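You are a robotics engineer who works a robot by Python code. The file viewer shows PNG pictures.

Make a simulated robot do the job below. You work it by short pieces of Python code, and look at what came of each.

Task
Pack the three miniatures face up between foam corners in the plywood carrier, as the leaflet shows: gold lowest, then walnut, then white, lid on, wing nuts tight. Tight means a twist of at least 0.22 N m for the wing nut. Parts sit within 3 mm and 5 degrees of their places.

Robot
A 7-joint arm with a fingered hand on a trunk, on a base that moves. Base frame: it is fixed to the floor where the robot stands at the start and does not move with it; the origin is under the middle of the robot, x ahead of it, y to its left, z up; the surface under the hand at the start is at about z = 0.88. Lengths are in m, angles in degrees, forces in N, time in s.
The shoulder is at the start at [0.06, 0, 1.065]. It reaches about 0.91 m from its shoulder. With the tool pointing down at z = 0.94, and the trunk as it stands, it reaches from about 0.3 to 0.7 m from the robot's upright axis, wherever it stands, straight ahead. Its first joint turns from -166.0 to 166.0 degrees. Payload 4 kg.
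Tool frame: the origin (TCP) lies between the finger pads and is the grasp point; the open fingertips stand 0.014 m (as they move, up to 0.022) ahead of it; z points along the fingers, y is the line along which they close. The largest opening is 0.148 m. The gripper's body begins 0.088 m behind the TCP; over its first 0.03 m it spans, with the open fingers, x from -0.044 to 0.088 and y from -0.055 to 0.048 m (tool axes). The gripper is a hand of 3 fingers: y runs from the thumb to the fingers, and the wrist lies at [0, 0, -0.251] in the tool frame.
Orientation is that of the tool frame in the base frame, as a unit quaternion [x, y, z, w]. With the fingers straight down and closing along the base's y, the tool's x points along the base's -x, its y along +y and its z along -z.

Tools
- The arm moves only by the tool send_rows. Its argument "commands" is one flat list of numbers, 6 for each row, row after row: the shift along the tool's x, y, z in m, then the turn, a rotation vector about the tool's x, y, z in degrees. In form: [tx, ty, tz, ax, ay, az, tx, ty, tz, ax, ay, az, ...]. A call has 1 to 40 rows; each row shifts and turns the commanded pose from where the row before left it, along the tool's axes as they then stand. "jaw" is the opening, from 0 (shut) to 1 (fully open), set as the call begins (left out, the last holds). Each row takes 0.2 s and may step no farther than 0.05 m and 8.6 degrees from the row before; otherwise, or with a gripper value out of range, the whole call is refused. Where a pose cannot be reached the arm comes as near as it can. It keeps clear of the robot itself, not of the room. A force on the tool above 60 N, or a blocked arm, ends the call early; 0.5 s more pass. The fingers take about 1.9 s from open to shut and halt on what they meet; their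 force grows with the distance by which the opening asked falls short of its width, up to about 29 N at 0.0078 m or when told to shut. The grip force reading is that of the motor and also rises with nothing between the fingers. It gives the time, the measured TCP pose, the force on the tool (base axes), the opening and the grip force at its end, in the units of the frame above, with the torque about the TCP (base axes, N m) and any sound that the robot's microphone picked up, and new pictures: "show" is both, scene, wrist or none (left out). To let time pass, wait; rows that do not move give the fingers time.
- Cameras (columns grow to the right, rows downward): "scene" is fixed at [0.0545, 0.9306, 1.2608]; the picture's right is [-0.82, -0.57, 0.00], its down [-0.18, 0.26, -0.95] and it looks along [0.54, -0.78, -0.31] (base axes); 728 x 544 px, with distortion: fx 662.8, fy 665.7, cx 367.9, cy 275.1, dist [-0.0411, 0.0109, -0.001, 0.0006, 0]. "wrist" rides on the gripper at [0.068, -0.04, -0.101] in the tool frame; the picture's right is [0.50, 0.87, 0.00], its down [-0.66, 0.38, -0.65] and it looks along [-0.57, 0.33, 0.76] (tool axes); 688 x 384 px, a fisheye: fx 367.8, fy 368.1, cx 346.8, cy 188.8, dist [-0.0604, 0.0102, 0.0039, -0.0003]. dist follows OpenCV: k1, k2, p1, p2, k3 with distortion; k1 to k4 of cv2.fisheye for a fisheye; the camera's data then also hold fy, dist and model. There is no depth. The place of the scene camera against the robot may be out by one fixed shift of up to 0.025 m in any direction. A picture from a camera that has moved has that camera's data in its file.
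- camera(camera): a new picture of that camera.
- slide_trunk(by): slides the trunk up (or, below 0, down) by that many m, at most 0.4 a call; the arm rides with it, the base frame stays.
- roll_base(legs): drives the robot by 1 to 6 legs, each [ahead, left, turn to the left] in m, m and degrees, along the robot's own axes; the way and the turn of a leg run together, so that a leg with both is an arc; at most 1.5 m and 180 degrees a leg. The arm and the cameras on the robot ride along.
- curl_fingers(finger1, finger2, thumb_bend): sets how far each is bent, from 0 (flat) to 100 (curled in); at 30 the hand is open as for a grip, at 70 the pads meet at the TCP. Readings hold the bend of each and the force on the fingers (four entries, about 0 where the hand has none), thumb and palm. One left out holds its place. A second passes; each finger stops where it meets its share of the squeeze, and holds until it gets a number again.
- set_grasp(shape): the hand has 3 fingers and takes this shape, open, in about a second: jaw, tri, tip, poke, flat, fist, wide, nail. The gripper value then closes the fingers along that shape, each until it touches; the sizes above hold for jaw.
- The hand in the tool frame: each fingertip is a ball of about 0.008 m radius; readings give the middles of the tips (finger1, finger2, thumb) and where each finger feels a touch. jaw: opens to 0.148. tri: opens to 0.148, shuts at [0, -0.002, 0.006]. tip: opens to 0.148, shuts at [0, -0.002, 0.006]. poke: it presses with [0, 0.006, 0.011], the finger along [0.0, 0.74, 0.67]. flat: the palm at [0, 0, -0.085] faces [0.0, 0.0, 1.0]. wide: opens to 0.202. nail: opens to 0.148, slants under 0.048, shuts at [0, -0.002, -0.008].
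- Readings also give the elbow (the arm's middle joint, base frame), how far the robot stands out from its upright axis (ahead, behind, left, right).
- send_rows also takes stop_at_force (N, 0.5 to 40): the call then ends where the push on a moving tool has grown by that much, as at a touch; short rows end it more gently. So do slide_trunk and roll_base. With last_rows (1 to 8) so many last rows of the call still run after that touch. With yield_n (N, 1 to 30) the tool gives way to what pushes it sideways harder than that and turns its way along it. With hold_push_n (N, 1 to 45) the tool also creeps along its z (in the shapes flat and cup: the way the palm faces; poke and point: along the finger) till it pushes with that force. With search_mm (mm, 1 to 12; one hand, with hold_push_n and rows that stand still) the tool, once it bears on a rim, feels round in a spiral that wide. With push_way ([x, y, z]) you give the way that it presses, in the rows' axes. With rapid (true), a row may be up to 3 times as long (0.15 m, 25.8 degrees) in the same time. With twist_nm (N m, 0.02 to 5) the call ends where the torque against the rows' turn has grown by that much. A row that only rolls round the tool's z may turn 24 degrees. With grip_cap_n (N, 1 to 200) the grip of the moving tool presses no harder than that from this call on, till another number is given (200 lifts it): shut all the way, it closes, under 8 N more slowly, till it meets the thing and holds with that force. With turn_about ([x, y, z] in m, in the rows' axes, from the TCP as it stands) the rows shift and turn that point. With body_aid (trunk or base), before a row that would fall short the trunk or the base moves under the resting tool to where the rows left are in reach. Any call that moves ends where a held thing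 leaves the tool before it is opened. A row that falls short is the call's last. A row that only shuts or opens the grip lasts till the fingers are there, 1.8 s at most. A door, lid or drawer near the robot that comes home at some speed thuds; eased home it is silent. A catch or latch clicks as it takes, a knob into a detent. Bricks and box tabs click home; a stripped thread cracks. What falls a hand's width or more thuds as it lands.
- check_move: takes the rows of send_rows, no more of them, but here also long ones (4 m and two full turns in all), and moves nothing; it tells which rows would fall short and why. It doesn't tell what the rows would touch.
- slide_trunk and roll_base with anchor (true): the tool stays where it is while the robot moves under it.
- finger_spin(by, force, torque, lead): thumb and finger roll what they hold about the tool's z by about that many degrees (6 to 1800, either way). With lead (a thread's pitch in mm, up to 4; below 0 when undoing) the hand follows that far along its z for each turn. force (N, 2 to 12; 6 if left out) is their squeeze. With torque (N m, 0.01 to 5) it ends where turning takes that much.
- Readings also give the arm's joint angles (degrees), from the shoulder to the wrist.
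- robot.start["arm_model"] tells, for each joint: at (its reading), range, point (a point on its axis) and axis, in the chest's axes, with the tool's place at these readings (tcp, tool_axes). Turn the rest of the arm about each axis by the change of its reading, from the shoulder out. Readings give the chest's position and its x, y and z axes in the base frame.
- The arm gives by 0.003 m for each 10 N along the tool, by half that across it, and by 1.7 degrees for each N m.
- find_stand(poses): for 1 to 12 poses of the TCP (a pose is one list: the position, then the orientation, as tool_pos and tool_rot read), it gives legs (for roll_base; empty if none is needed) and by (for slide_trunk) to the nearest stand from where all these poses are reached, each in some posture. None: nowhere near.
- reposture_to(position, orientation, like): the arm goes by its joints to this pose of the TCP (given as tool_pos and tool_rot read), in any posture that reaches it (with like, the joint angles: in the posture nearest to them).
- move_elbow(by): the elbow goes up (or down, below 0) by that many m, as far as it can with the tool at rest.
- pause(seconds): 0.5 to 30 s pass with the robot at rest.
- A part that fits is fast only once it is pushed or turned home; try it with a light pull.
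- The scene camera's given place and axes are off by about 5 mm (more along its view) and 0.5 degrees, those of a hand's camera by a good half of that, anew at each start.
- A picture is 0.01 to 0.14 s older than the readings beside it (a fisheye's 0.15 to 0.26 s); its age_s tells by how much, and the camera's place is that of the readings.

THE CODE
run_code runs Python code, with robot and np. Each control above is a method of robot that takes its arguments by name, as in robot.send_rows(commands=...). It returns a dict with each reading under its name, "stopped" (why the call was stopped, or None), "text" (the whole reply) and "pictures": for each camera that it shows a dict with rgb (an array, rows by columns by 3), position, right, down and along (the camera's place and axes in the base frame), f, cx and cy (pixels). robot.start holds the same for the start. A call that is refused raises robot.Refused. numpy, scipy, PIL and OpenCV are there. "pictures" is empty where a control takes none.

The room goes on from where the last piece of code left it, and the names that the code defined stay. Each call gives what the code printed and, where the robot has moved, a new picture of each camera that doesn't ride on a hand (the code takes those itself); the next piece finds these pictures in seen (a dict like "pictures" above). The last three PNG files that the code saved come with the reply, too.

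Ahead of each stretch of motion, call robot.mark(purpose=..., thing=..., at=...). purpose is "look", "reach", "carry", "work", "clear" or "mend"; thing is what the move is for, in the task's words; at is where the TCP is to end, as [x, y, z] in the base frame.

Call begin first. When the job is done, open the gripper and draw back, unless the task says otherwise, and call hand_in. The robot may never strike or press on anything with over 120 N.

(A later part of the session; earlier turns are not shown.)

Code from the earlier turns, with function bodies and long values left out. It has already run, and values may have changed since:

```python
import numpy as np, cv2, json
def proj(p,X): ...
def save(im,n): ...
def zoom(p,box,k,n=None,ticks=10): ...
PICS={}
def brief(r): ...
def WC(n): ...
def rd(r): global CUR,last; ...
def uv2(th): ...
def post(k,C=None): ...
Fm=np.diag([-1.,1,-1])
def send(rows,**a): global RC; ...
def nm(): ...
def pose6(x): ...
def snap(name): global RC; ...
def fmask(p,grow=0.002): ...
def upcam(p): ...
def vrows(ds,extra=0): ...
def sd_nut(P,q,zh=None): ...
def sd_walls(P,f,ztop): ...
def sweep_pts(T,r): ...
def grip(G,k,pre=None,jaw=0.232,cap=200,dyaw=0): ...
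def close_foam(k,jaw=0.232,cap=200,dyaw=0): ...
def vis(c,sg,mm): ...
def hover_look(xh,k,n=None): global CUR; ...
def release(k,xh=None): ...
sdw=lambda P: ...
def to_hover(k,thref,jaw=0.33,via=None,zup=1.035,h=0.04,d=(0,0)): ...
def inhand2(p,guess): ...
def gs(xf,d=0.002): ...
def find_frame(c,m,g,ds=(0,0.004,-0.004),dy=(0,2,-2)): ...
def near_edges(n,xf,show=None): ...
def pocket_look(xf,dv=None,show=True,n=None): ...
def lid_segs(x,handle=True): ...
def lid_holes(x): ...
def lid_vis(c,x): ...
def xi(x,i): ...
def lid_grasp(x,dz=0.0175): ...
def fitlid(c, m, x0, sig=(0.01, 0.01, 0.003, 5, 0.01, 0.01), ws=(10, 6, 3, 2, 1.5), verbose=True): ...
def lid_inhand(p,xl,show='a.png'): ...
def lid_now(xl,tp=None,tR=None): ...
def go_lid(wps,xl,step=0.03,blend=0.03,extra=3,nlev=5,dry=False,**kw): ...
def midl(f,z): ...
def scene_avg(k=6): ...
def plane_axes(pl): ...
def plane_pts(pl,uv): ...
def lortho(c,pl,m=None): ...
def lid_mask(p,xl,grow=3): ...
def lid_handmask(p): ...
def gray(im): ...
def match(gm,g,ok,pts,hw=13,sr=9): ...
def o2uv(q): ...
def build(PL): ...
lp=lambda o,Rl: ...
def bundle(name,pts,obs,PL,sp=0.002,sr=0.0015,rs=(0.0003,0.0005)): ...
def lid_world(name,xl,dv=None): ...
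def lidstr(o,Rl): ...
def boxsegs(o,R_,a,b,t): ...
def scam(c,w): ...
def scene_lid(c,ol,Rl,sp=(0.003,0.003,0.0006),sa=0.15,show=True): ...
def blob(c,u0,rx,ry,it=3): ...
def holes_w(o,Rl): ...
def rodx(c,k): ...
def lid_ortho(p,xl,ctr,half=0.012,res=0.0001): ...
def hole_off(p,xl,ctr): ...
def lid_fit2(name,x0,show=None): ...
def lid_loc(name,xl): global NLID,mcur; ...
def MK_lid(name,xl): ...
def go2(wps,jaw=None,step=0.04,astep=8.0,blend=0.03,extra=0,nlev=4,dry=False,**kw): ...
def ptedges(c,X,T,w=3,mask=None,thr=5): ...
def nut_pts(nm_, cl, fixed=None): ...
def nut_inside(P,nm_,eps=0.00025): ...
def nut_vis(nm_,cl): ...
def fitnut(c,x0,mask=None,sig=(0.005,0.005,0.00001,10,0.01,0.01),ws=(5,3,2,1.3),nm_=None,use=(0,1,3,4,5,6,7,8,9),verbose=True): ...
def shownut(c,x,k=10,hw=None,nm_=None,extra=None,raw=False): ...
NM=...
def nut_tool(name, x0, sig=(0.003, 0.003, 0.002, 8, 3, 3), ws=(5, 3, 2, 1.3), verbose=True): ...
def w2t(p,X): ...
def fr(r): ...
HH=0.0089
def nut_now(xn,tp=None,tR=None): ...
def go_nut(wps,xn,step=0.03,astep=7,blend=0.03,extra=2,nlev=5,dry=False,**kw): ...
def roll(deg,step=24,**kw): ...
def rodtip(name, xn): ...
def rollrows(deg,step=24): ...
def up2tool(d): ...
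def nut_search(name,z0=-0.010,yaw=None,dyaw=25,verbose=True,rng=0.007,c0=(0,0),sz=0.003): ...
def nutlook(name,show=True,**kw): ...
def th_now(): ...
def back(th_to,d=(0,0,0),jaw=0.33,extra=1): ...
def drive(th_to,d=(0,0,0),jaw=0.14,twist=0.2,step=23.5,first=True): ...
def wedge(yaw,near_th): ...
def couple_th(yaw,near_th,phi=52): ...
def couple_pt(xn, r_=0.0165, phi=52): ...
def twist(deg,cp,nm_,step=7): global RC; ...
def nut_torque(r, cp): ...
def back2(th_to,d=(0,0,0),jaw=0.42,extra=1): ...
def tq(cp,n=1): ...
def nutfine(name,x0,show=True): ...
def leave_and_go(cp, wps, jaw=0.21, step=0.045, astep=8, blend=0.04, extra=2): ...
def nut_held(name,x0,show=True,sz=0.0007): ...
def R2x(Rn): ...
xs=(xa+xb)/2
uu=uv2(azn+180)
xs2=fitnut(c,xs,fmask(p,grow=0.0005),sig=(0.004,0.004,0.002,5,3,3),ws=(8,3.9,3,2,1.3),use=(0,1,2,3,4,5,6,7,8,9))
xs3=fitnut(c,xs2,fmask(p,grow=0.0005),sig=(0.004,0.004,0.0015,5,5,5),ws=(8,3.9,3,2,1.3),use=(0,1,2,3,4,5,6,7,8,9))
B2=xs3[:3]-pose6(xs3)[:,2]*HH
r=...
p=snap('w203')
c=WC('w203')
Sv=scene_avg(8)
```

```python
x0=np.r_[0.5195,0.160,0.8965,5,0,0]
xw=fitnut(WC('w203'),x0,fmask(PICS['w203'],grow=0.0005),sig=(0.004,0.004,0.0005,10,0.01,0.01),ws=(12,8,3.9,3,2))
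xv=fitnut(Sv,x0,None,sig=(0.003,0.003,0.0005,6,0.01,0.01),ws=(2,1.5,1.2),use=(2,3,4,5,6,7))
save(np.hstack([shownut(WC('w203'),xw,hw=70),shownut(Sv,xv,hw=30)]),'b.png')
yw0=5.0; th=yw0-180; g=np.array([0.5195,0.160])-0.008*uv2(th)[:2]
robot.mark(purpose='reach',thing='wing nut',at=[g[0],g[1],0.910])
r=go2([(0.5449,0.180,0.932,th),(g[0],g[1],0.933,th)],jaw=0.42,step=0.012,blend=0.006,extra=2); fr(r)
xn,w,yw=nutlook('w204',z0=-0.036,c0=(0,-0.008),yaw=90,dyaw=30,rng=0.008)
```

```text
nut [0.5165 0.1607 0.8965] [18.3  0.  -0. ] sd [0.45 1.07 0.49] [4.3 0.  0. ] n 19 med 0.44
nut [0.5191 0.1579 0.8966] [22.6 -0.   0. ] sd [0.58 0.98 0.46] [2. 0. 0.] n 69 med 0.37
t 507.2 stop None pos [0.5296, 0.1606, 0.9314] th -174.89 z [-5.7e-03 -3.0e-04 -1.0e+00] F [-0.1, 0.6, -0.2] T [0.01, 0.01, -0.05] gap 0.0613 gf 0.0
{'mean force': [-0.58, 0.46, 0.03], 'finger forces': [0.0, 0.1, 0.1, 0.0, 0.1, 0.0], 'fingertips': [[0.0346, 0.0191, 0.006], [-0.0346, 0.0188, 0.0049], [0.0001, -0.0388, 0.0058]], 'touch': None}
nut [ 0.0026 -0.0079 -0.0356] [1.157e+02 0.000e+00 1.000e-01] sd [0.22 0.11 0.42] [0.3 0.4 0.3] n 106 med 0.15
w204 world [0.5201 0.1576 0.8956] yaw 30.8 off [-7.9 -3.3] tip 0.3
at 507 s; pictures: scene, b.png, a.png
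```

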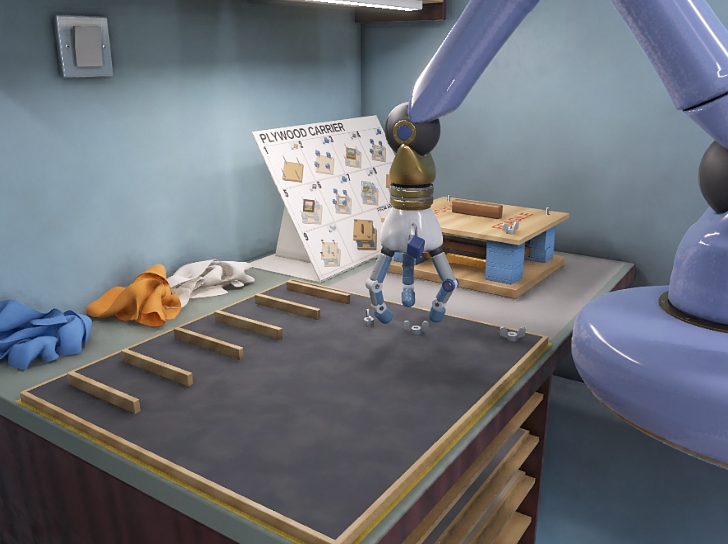

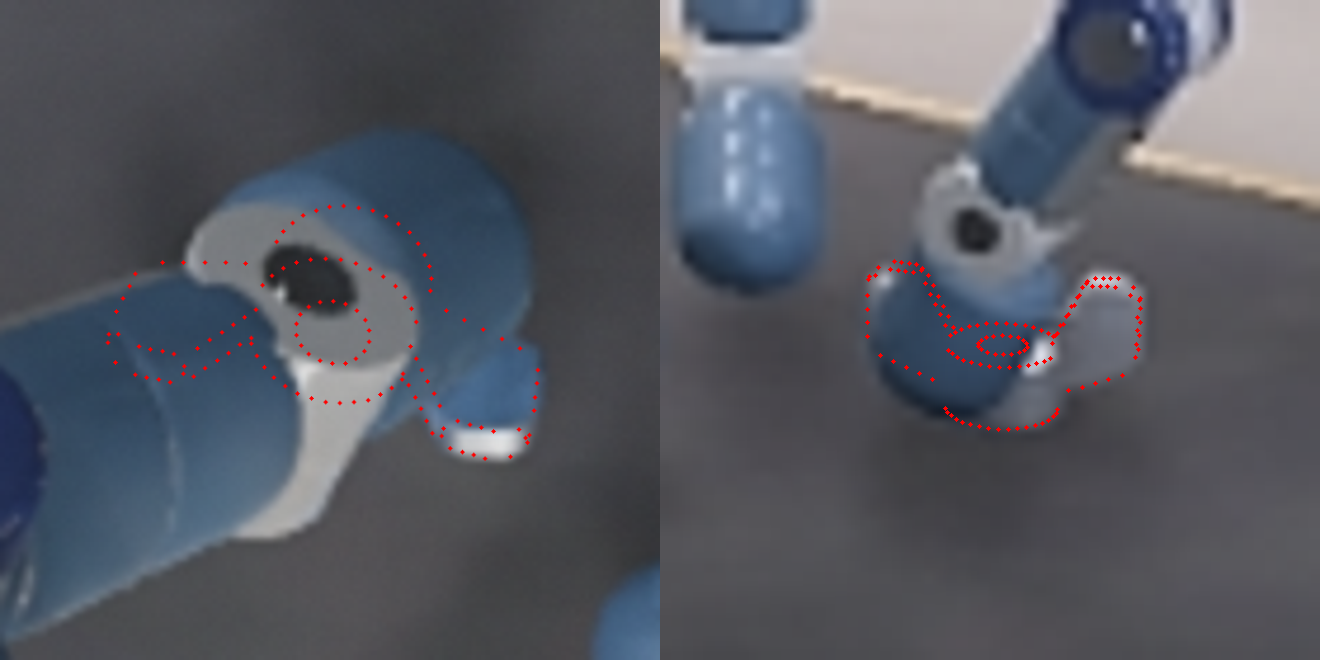

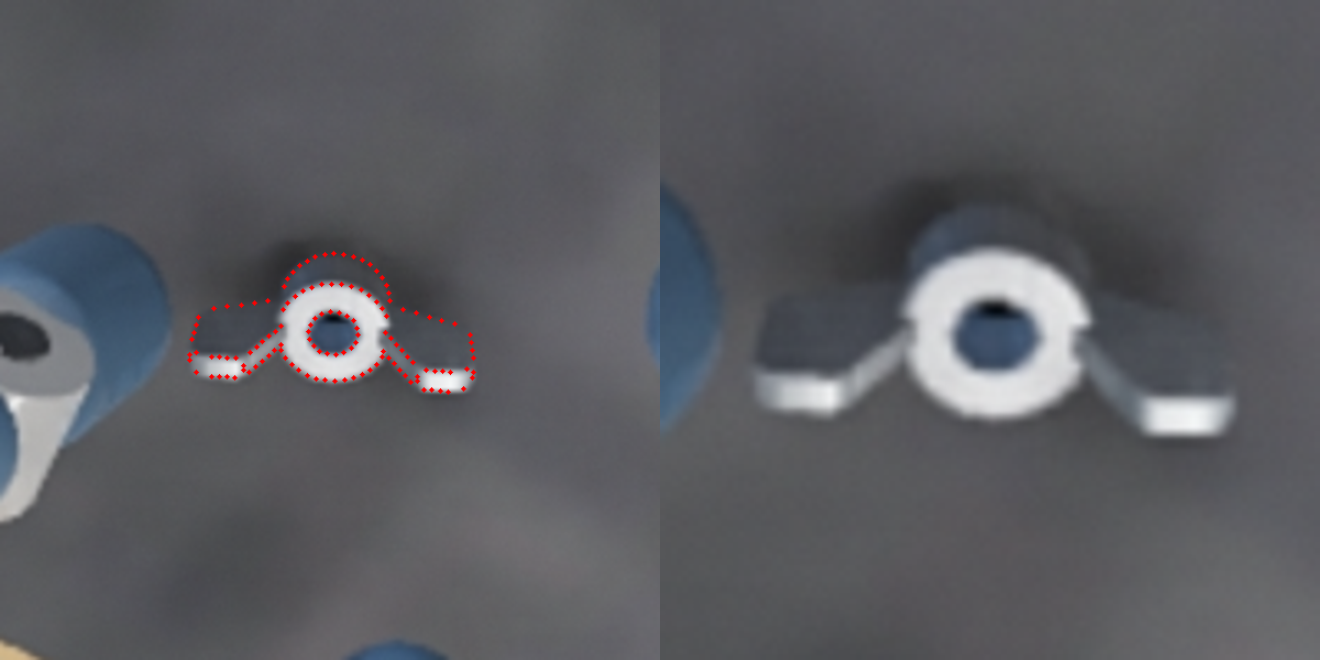

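```python
th=yw-180; g=w[:2]-0.0082*uv2(th)[:2]
r=go2([(g[0],g[1],0.921,th+0),(g[0],g[1],w[2]+0.0130,th)],step=0.008,astep=8.3,blend=0.004,extra=2,grip_cap_n=12); fr(r)
xn,w,yw=nutlook('w205',z0=-0.013,c0=(0,-0.008),yaw=90,dyaw=9,rng=0.005)
```

```text
t 508.9 stop None pos [0.5282, 0.1621, 0.9127] th -149.49 z [ 7.2e-03  5.0e-04 -1.0e+00] F [0.1, -0.5, 0.2] T [0.0, 0.0, -0.01] gap 0.0613 gf 0.1
{'mean force': [0.0, 0.58, 0.36], 'finger forces': [0.0, 0.0, 0.0, 0.0, 0.1, 0.0], 'fingertips': [[0.0346, 0.0191, 0.006], [-0.0346, 0.0188, 0.0049], [0.0001, -0.0388, 0.0058]], 'touch': None}
nut [-0.0015 -0.0097 -0.0149] [90.5 -0.1  0.2] sd [0.21 0.11 0.36] [0.3 0.4 0.3] n 106 med 0.24
w205 world [0.5209 0.1578 0.8974] yaw 31.1 off [-9.  -3.6] tip 0.1
at 509 s; pictures: scene, a.png
```

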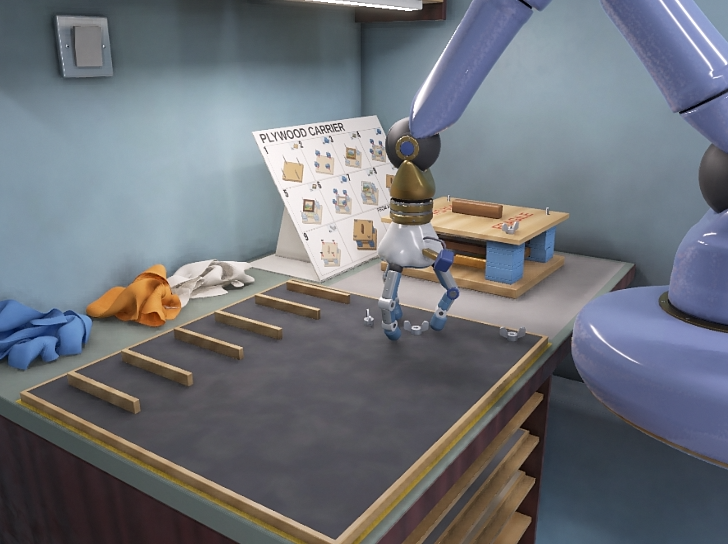

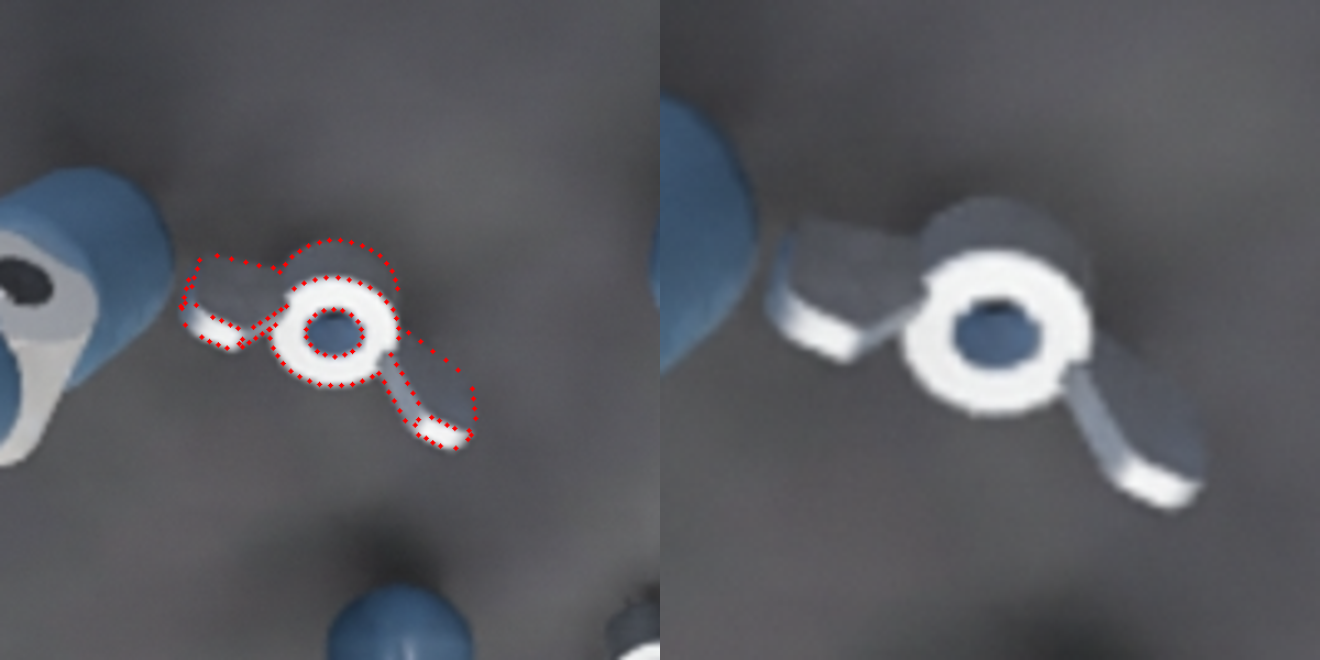

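```python
r=send(up2tool([-0.0011,-0.0011,-0.002])+[0,0,0]+[0.0]*6*2); brief(r)
xn,w,yw=nutlook('w206',z0=-0.013,c0=(0,-0.008),yaw=90,dyaw=9,rng=0.005,show=False)
if abs(xn[0])<0.002 and abs(xn[1]+0.0082)<0.002 and abs(xn[2]+0.0128)<0.002:
    r=rd(robot.curl_fingers(finger1=70,finger2=70)); brief(r); fr(r); print(r['bend'])
    xn=nut_held('w207',xn,sz=0.001)
Sv=scene_avg(8); zoom(Sv,(375,290,455,350),14,'b.png');
```

```text
t 509.6 stop None pos [0.5265, 0.162, 0.9098] th -149.49 z [ 7.2e-03  5.0e-04 -1.0e+00] F [0.2, -0.3, -0.8] T [-0.01, 0.02, 0.02] gap 0.0613 gf 0.0
nut [-0.0008 -0.0075 -0.0125] [90.5 -0.2  0.3] sd [0.21 0.11 0.34] [0.3 0.4 0.3] n 109 med 0.22
w206 world [0.5191 0.158  0.8984] yaw 31.1 off [-6.8 -3.1] tip 6.4
t 510.9 stop None pos [0.5264, 0.1628, 0.9116] th -149.59 z [ 0.0065  0.0032 -1.    ] F [-1.0, 1.7, 3.9] T [0.16, 0.0, -0.01] gap 0.0448 gf 2.2
{'mean force': [0.18, 0.4, 0.97], 'finger forces': [4.4, 0.1, 0.1, 0.0, 0.0, 0.0], 'fingertips': [[0.0257, 0.0144, 0.0097], [-0.0228, 0.013, 0.0103], [0.0001, -0.0388, 0.0058]], 'touch': [[0.0278, 0.0138, 0.0206], None, None]}
[57.0, 59.0, 54.0]
nut [-0.0003 -0.0079 -0.0132] [89.6 -1.5  0.2] sd [0.22 0.13 0.36] [0.4 0.5 0.3] n 114 med 0.25
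at 511 s; pictures: scene, a.png, b.png
```

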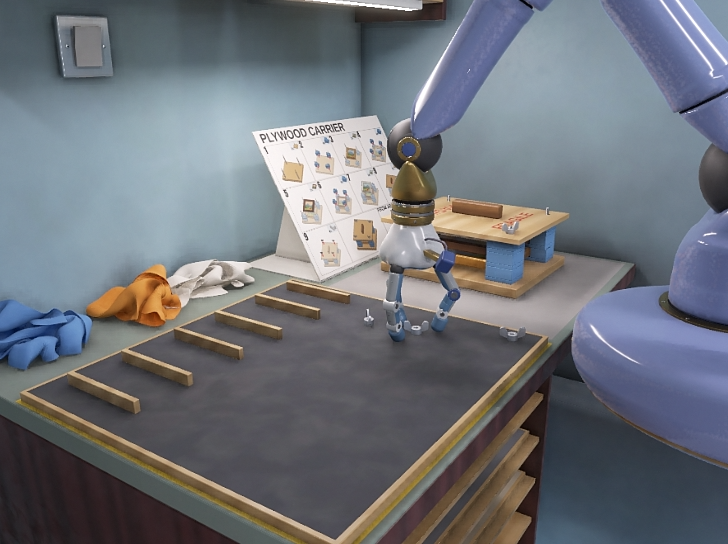

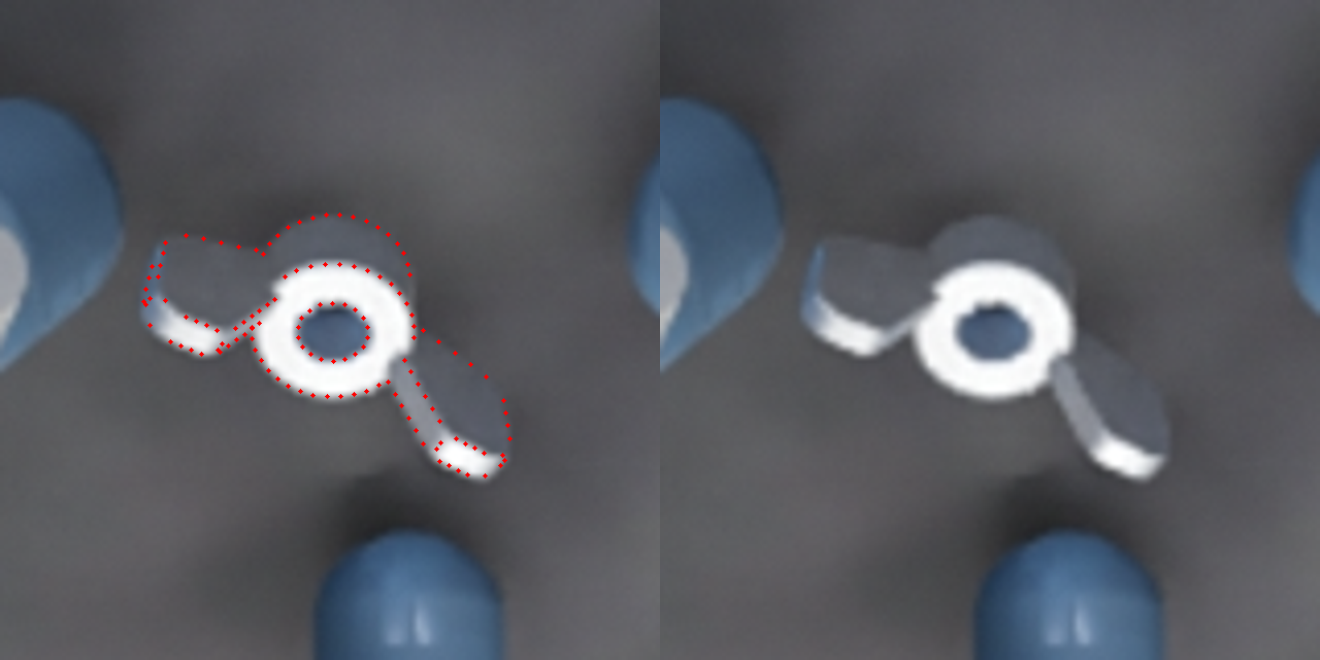

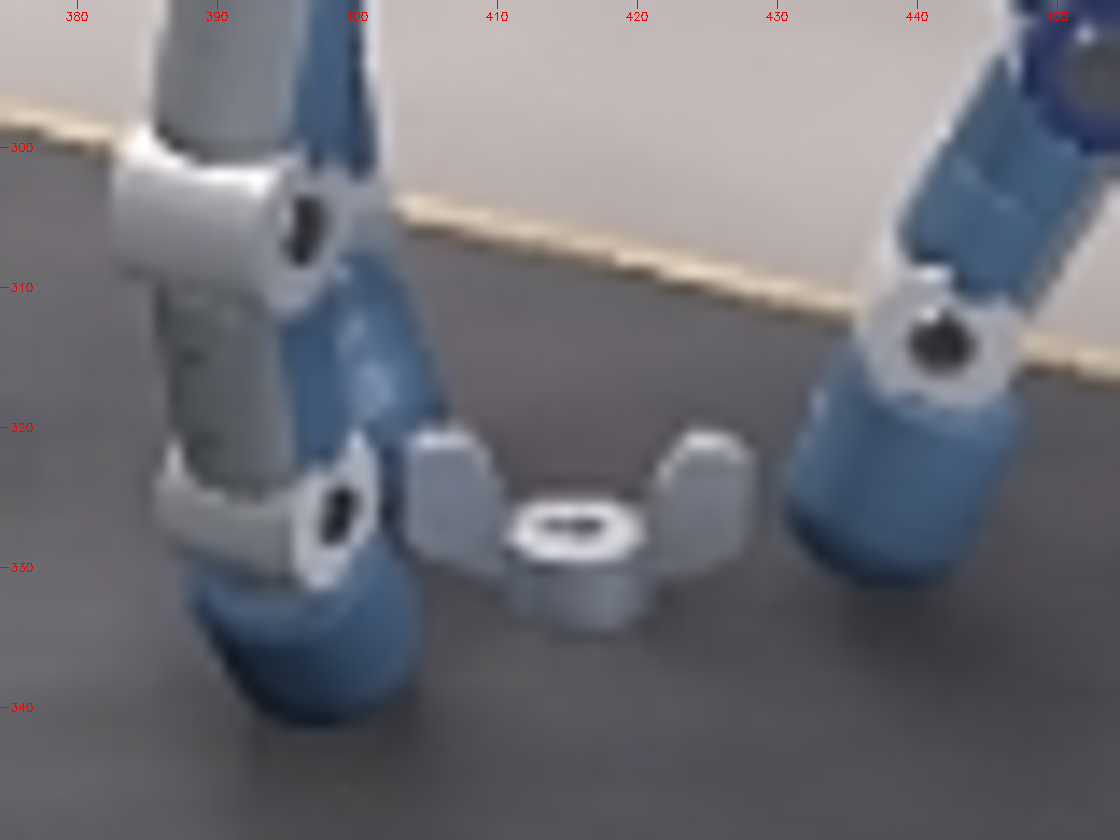

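```python
r=rd(robot.curl_fingers(finger1=70,finger2=70)); brief(r); fr(r); print(r['bend'])
xn=nut_held('w208',xn,sz=0.001)
Sv=scene_avg(8); zoom(Sv,(375,290,455,350),14,'b.png');
```

```text
t 512.0 stop None pos [0.5267, 0.1613, 0.9112] th -149.49 z [ 4.5e-03 -2.0e-04 -1.0e+00] F [-0.6, -0.6, -0.2] T [-0.02, 0.01, -0.04] gap 0.0356 gf 0.0
{'mean force': [-0.19, 0.51, 2.05], 'finger forces': [0.1, 0.0, 0.0, 0.0, 0.1, 0.1], 'fingertips': [[0.0153, 0.0082, 0.0084], [-0.0076, 0.0038, 0.0057], [0.0001, -0.0388, 0.0058]], 'touch': None}
[64.0, 70.0, 54.0]
nut [-0.0006 -0.0073 -0.0129] [90.5 -0.4  0.3] sd [0.22 0.12 0.36] [0.4 0.5 0.3] n 101 med 0.22
at 512 s; pictures: scene, a.png, b.png
```

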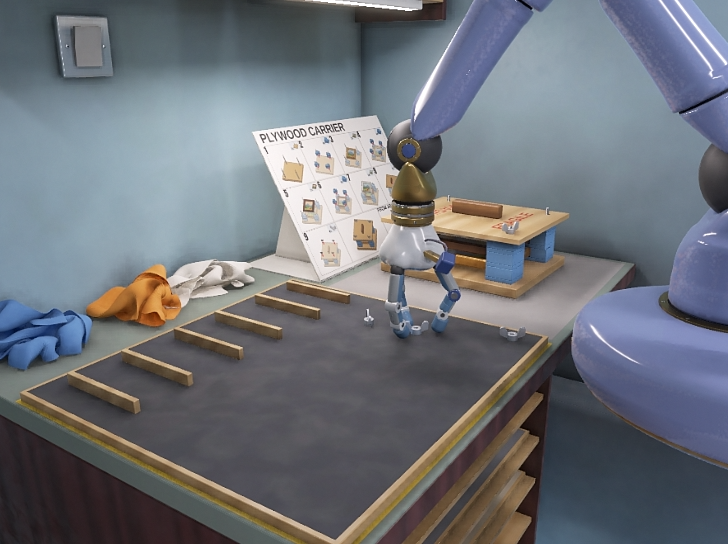

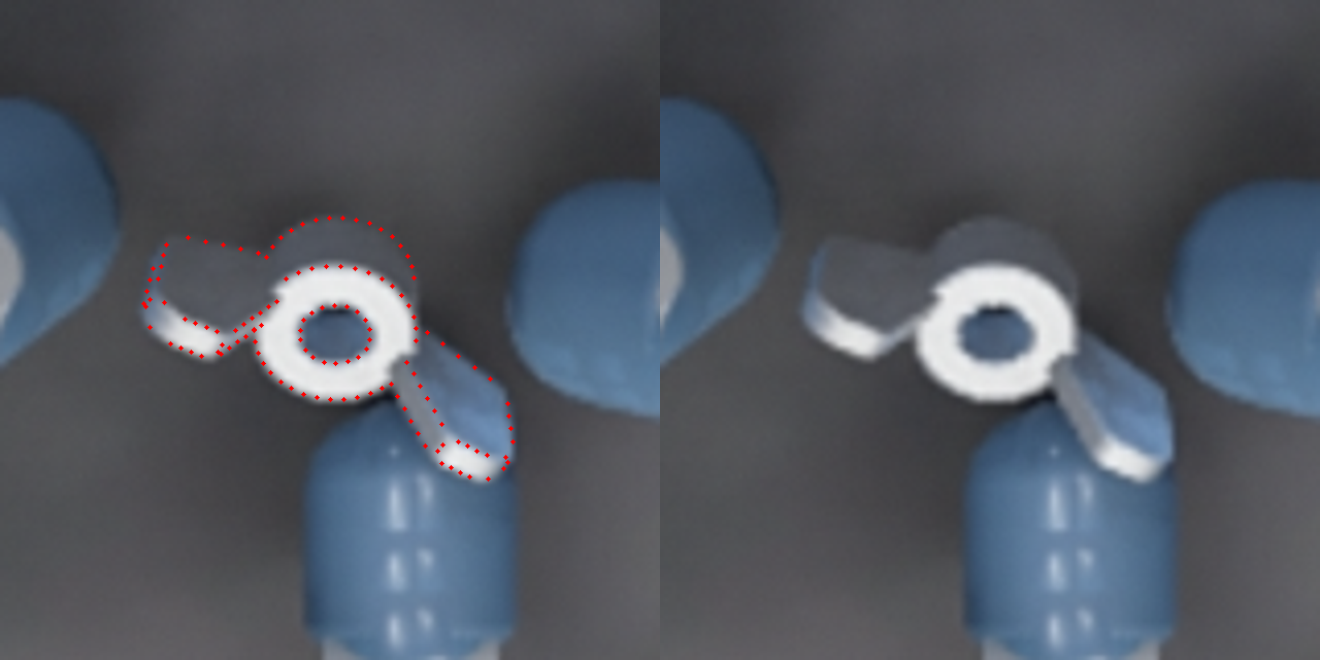

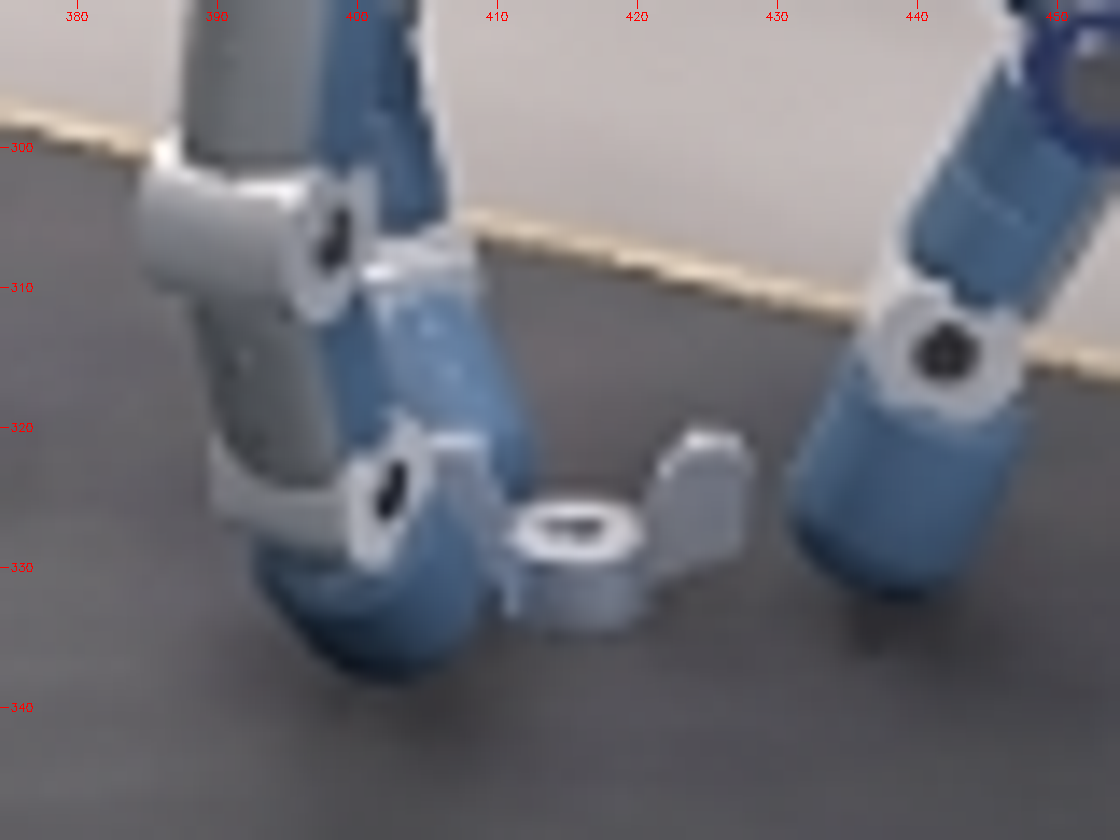

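```python
r=rd(robot.curl_fingers(finger1=71.3,finger2=71.3)); brief(r); fr(r); print(r['bend'])
xn=nut_held('w209',xn,sz=0.001)
Sv=scene_avg(8); zoom(Sv,(375,290,455,350),14,'b.png');
```

```text
t 513.6 stop None pos [0.5267, 0.1614, 0.9112] th -149.49 z [ 4.5e-03 -2.0e-04 -1.0e+00] F [-0.3, 1.0, -0.1] T [0.01, -0.01, 0.03] gap 0.0287 gf 3.1
{'mean force': [-0.15, -0.05, 0.06], 'finger forces': [3.9, 3.9, 0.0, 0.0, 0.0, 0.0], 'fingertips': [[0.0081, 0.0042, 0.006], [-0.0069, 0.0031, 0.0054], [0.0001, -0.0388, 0.0058]], 'touch': [[0.0017, 0.004, 0.0054], [-0.0012, 0.0028, 0.005], None]}
[69.0, 71.0, 54.0]
nut [-0.0009 -0.0092 -0.0129] [94.1 -3.4 -7.3] sd [0.4  0.2  0.68] [1.  0.7 1.1] n 64 med 0.22
at 514 s; pictures: scene, a.png, b.png
```

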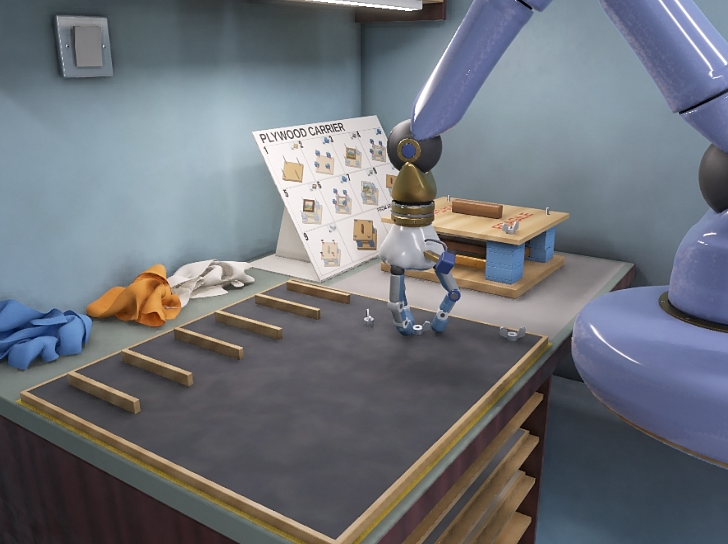

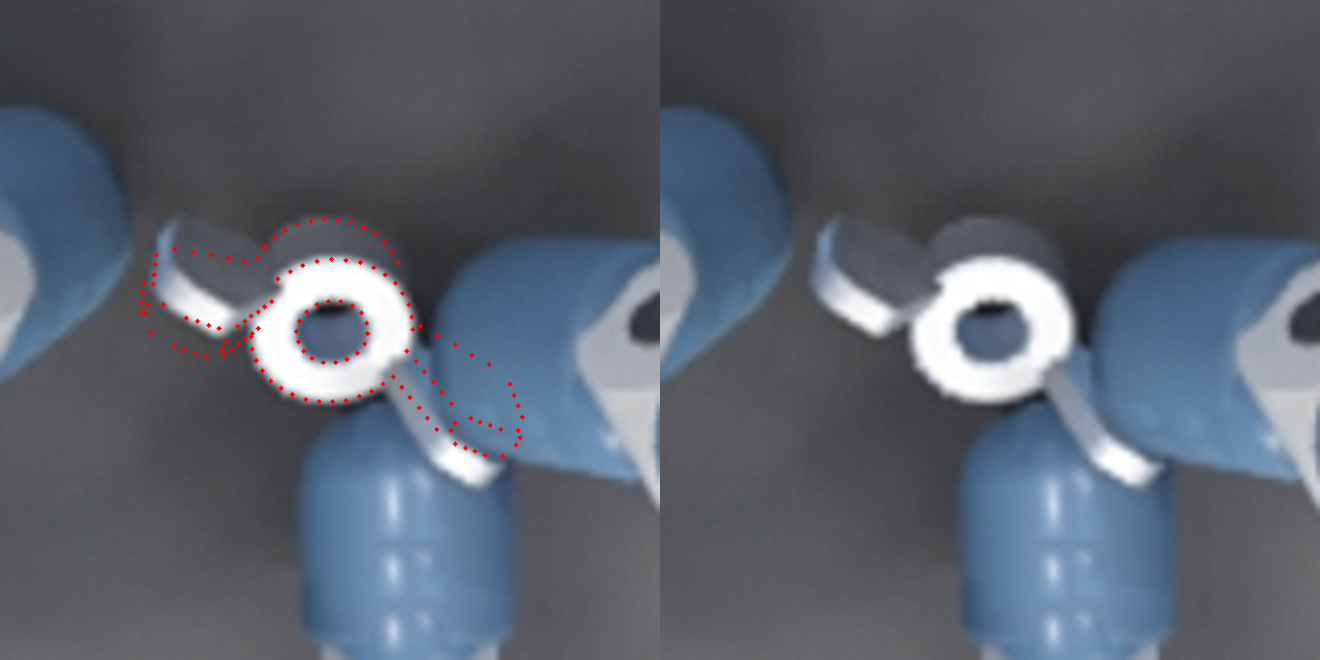

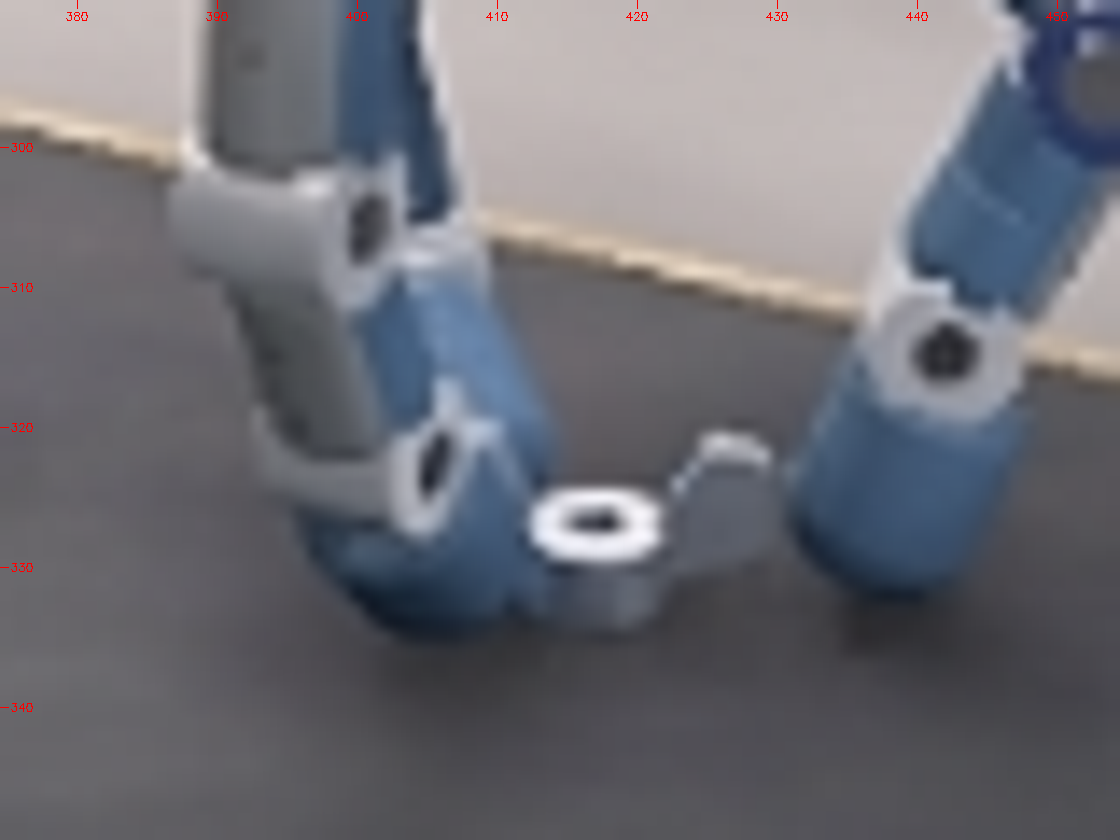

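```python
def nut_cost(c,x,m,w_=1.6):
    X,T,L=nut_pts(NM,None); Rn=pose6(x); ok=nut_vis(NM,(c['position']-x[:3])@Rn); J,U,N=ptedges(c,X[ok]@Rn.T+x[:3],T[ok]@Rn.T,w_,m)
    e=((proj(c,X[ok][J]@Rn.T+x[:3])-U)*N).sum(1); return np.exp(-0.5*(e/0.5)**2).sum()
def nut_held(name,x0,show=True,sz=0.001,dy=8,dt=7,c=None,m=None):
    p=PICS[name] if name in PICS else snap(name); cu=upcam(p); m=fmask(p,grow=-0.0012); res=[]
    for a in(-dy,0,dy):
        for b,d in((0,0),(dt,0),(-dt,0),(0,dt),(0,-dt)):
            try: x_=fitnut(cu,x0+[0,0,0,a,b,d],m,sig=(0.003,0.003,sz,10,10,10),ws=(3.9,2.5,1.5),use=tuple(range(10)),verbose=False); res.append((nut_cost(cu,x_,m),x_))
            except Exception as e: pass
    s,x_=max(res,key=lambda t:t[0]); x_=fitnut(cu,x_,m,sig=(0.003,0.003,sz,10,10,10),ws=(1.5,1.2),use=tuple(range(10)))
    if show: save(np.hstack([shownut(cu,x_,hw=80),shownut(cu,x_,hw=80,raw=True)]),'a.png')
    return x_
xn0=nut_held('w209',np.r_[xn[:3],84,0,-6],show=False)
P=post('FL'); robot.mark(purpose='carry',thing='wing nut',at=[P[0],P[1],1.010])
r=send(vrows([(0,0,0.004),(0,0,0.005)],extra=2)); brief(r); fr(r)
xn=nut_held('w210',xn0)
Sv=scene_avg(8); zoom(Sv,(375,290,455,350),14,'b.png');
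```

```text
nut [-0.0014 -0.0095 -0.0121] [82.8 -1.2 -5.7] sd [0.2  0.1  0.35] [0.4 0.4 0.4] n 95 med 0.18
t 514.8 stop None pos [0.5247, 0.1626, 0.9181] th -149.49 z [ 4.5e-03 -2.0e-04 -1.0e+00] F [-0.3, 0.8, -0.2] T [0.01, -0.01, 0.0] gap 0.029 gf 4.6
{'mean force': [0.23, -0.09, 0.09], 'finger forces': [4.5, 4.4, 0.0, 0.0, 0.0, 0.0], 'fingertips': [[0.008, 0.0054, 0.0072], [-0.0064, 0.0034, 0.0049], [0.0001, -0.0388, 0.0058]], 'touch': [[0.0013, 0.0036, 0.0063], [-0.0011, 0.003, 0.006], None]}
nut [-0.0008 -0.0092 -0.0129] [86.3  0.  -3.7] sd [0.22 0.11 0.38] [0.3 0.4 0.3] n 98 med 0.19
at 515 s; pictures: scene, a.png, b.png
```

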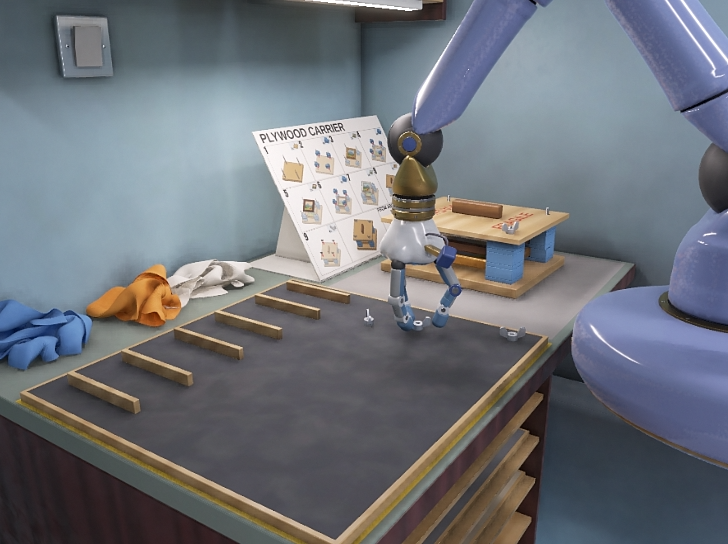

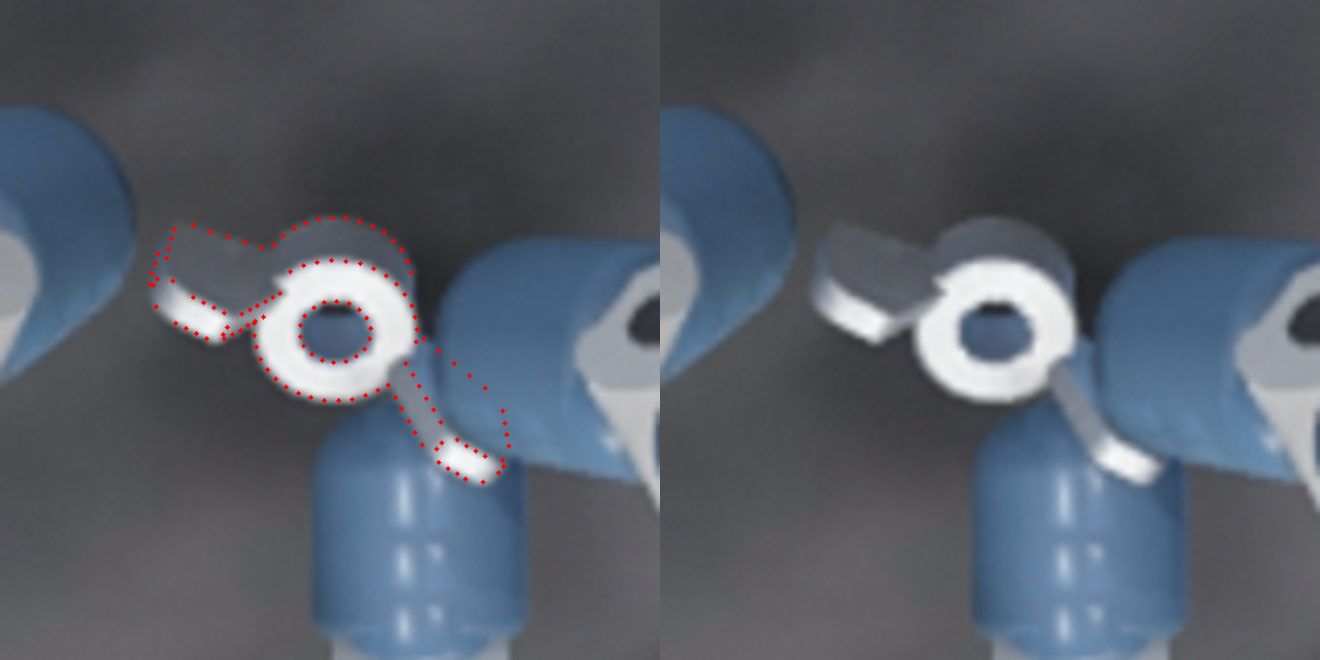

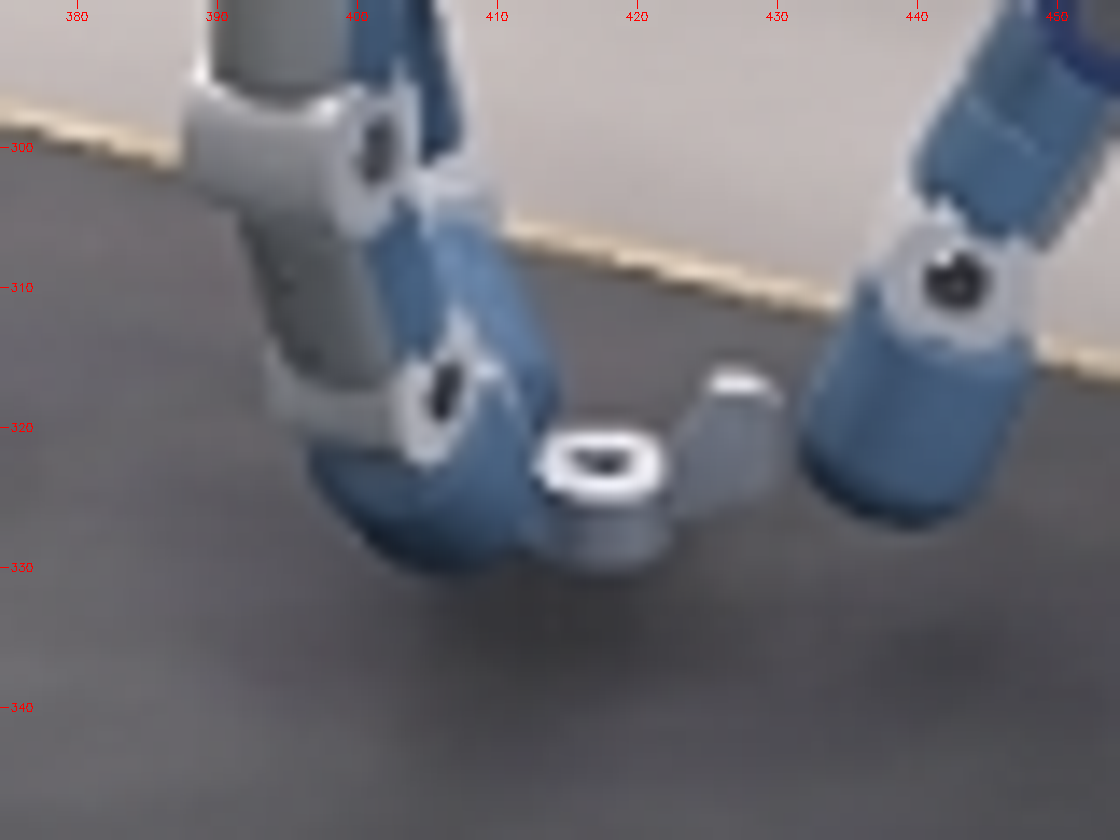

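```python
xn1=xn.copy()
r=go2([(0.585,0.095,0.921,-125)],step=0.03,extra=1); fr(r)
xn=nut_held('w211',xn1)
```

```text
t 516.2 stop None pos [0.5879, 0.0968, 0.9216] th -125.02 z [-0.0031 -0.0032 -1.    ] F [0.9, -0.2, 0.3] T [0.02, 0.01, 0.0] gap 0.0289 gf 4.3
{'mean force': None, 'finger forces': [4.5, 4.6, 0.1, 0.1, 0.0, 0.0], 'fingertips': [[0.008, 0.0042, 0.0071], [-0.0064, 0.0034, 0.0049], [0.0001, -0.0388, 0.0058]], 'touch': [[0.0013, 0.0043, 0.0066], [-0.0012, 0.0031, 0.0058], None]}
nut [-0.001  -0.0093 -0.0127] [85.5  0.4 -2.5] sd [0.22 0.12 0.39] [0.5 0.4 0.5] n 88 med 0.19
at 516 s; pictures: scene, a.png
```

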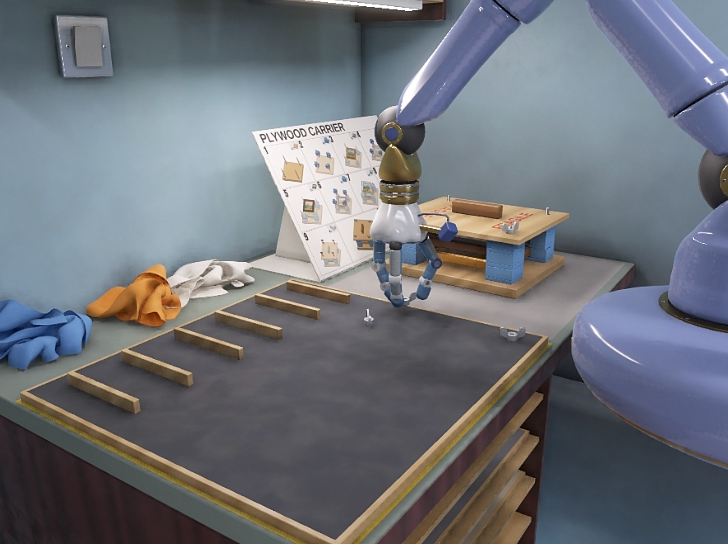

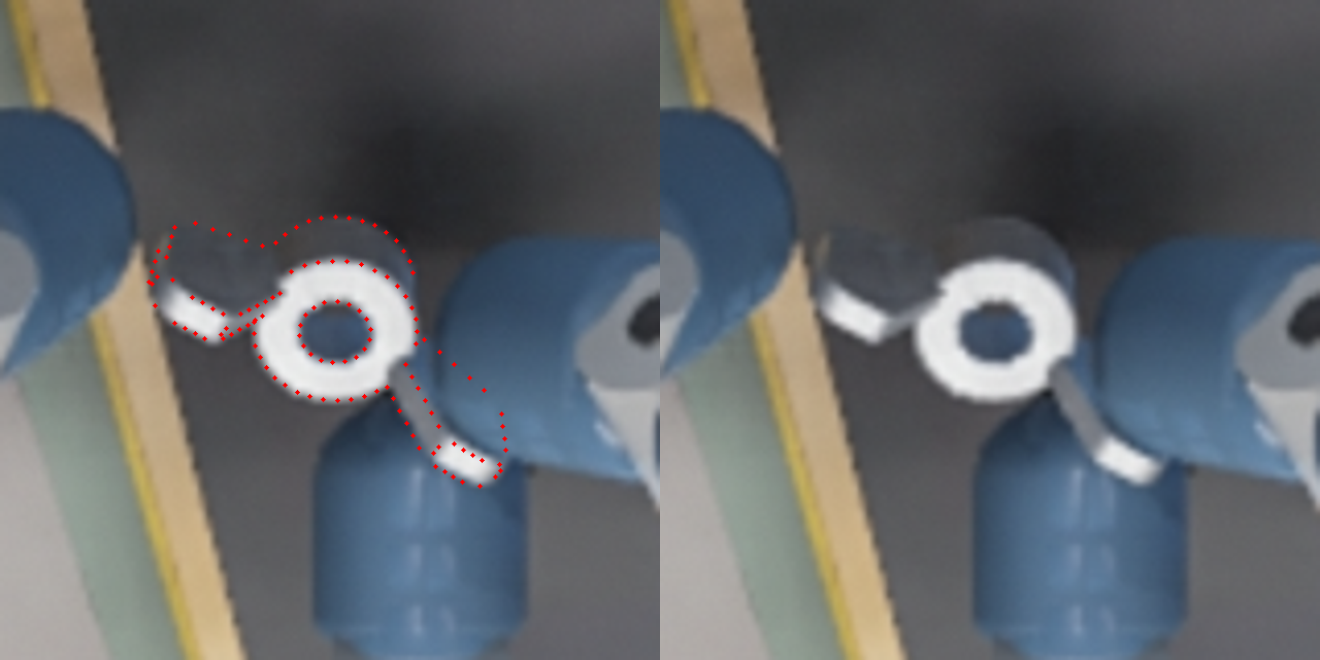

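```python
xn2=xn.copy(); P=post('FL'); Pg=P[:2]-[0.001,-0.0005]; print(nut_now(xn)[0])
r=go_nut([(0.600,0.075,0.965,-115),(0.665,-0.025,1.022,-88),(Pg[0],Pg[1],1.022,-68),(Pg[0],Pg[1],1.0095,-66)],xn,step=0.035,blend=0.03,extra=2); fr(r)
xn=nut_held('w212',xn2)
save(cv2.resize(PICS['w212']['rgb'],None,fx=2,fy=2,interpolation=cv2.INTER_CUBIC),'c.png')
Sv=scene_avg(8); zoom(Sv,(365,170,445,230),14,'b.png');
```

```text
[0.58161906 0.08956998 0.89878089]
t 519.0 stop None pos [0.7115, -0.108, 1.0327] th -65.86 z [-0.0314 -0.0251 -0.9992] F [-0.2, 0.0, -0.2] T [-0.03, 0.03, 0.0] gap 0.0287 gf 4.2
{'mean force': [0.08, -0.25, -0.73], 'finger forces': [4.4, 4.5, 0.0, 0.0, 0.1, 0.1], 'fingertips': [[0.008, 0.0042, 0.0071], [-0.0064, 0.0034, 0.0049], [0.0001, -0.0388, 0.0058]], 'touch': [[0.0018, 0.0038, 0.0058], [-0.0013, 0.0041, 0.0052], None]}
nut [-0.0001 -0.009  -0.0134] [88.4  2.4 -2.3] sd [0.25 0.1  0.41] [0.5 0.4 0.5] n 93 med 0.33
at 519 s; pictures: scene, a.png, c.png, b.png
```

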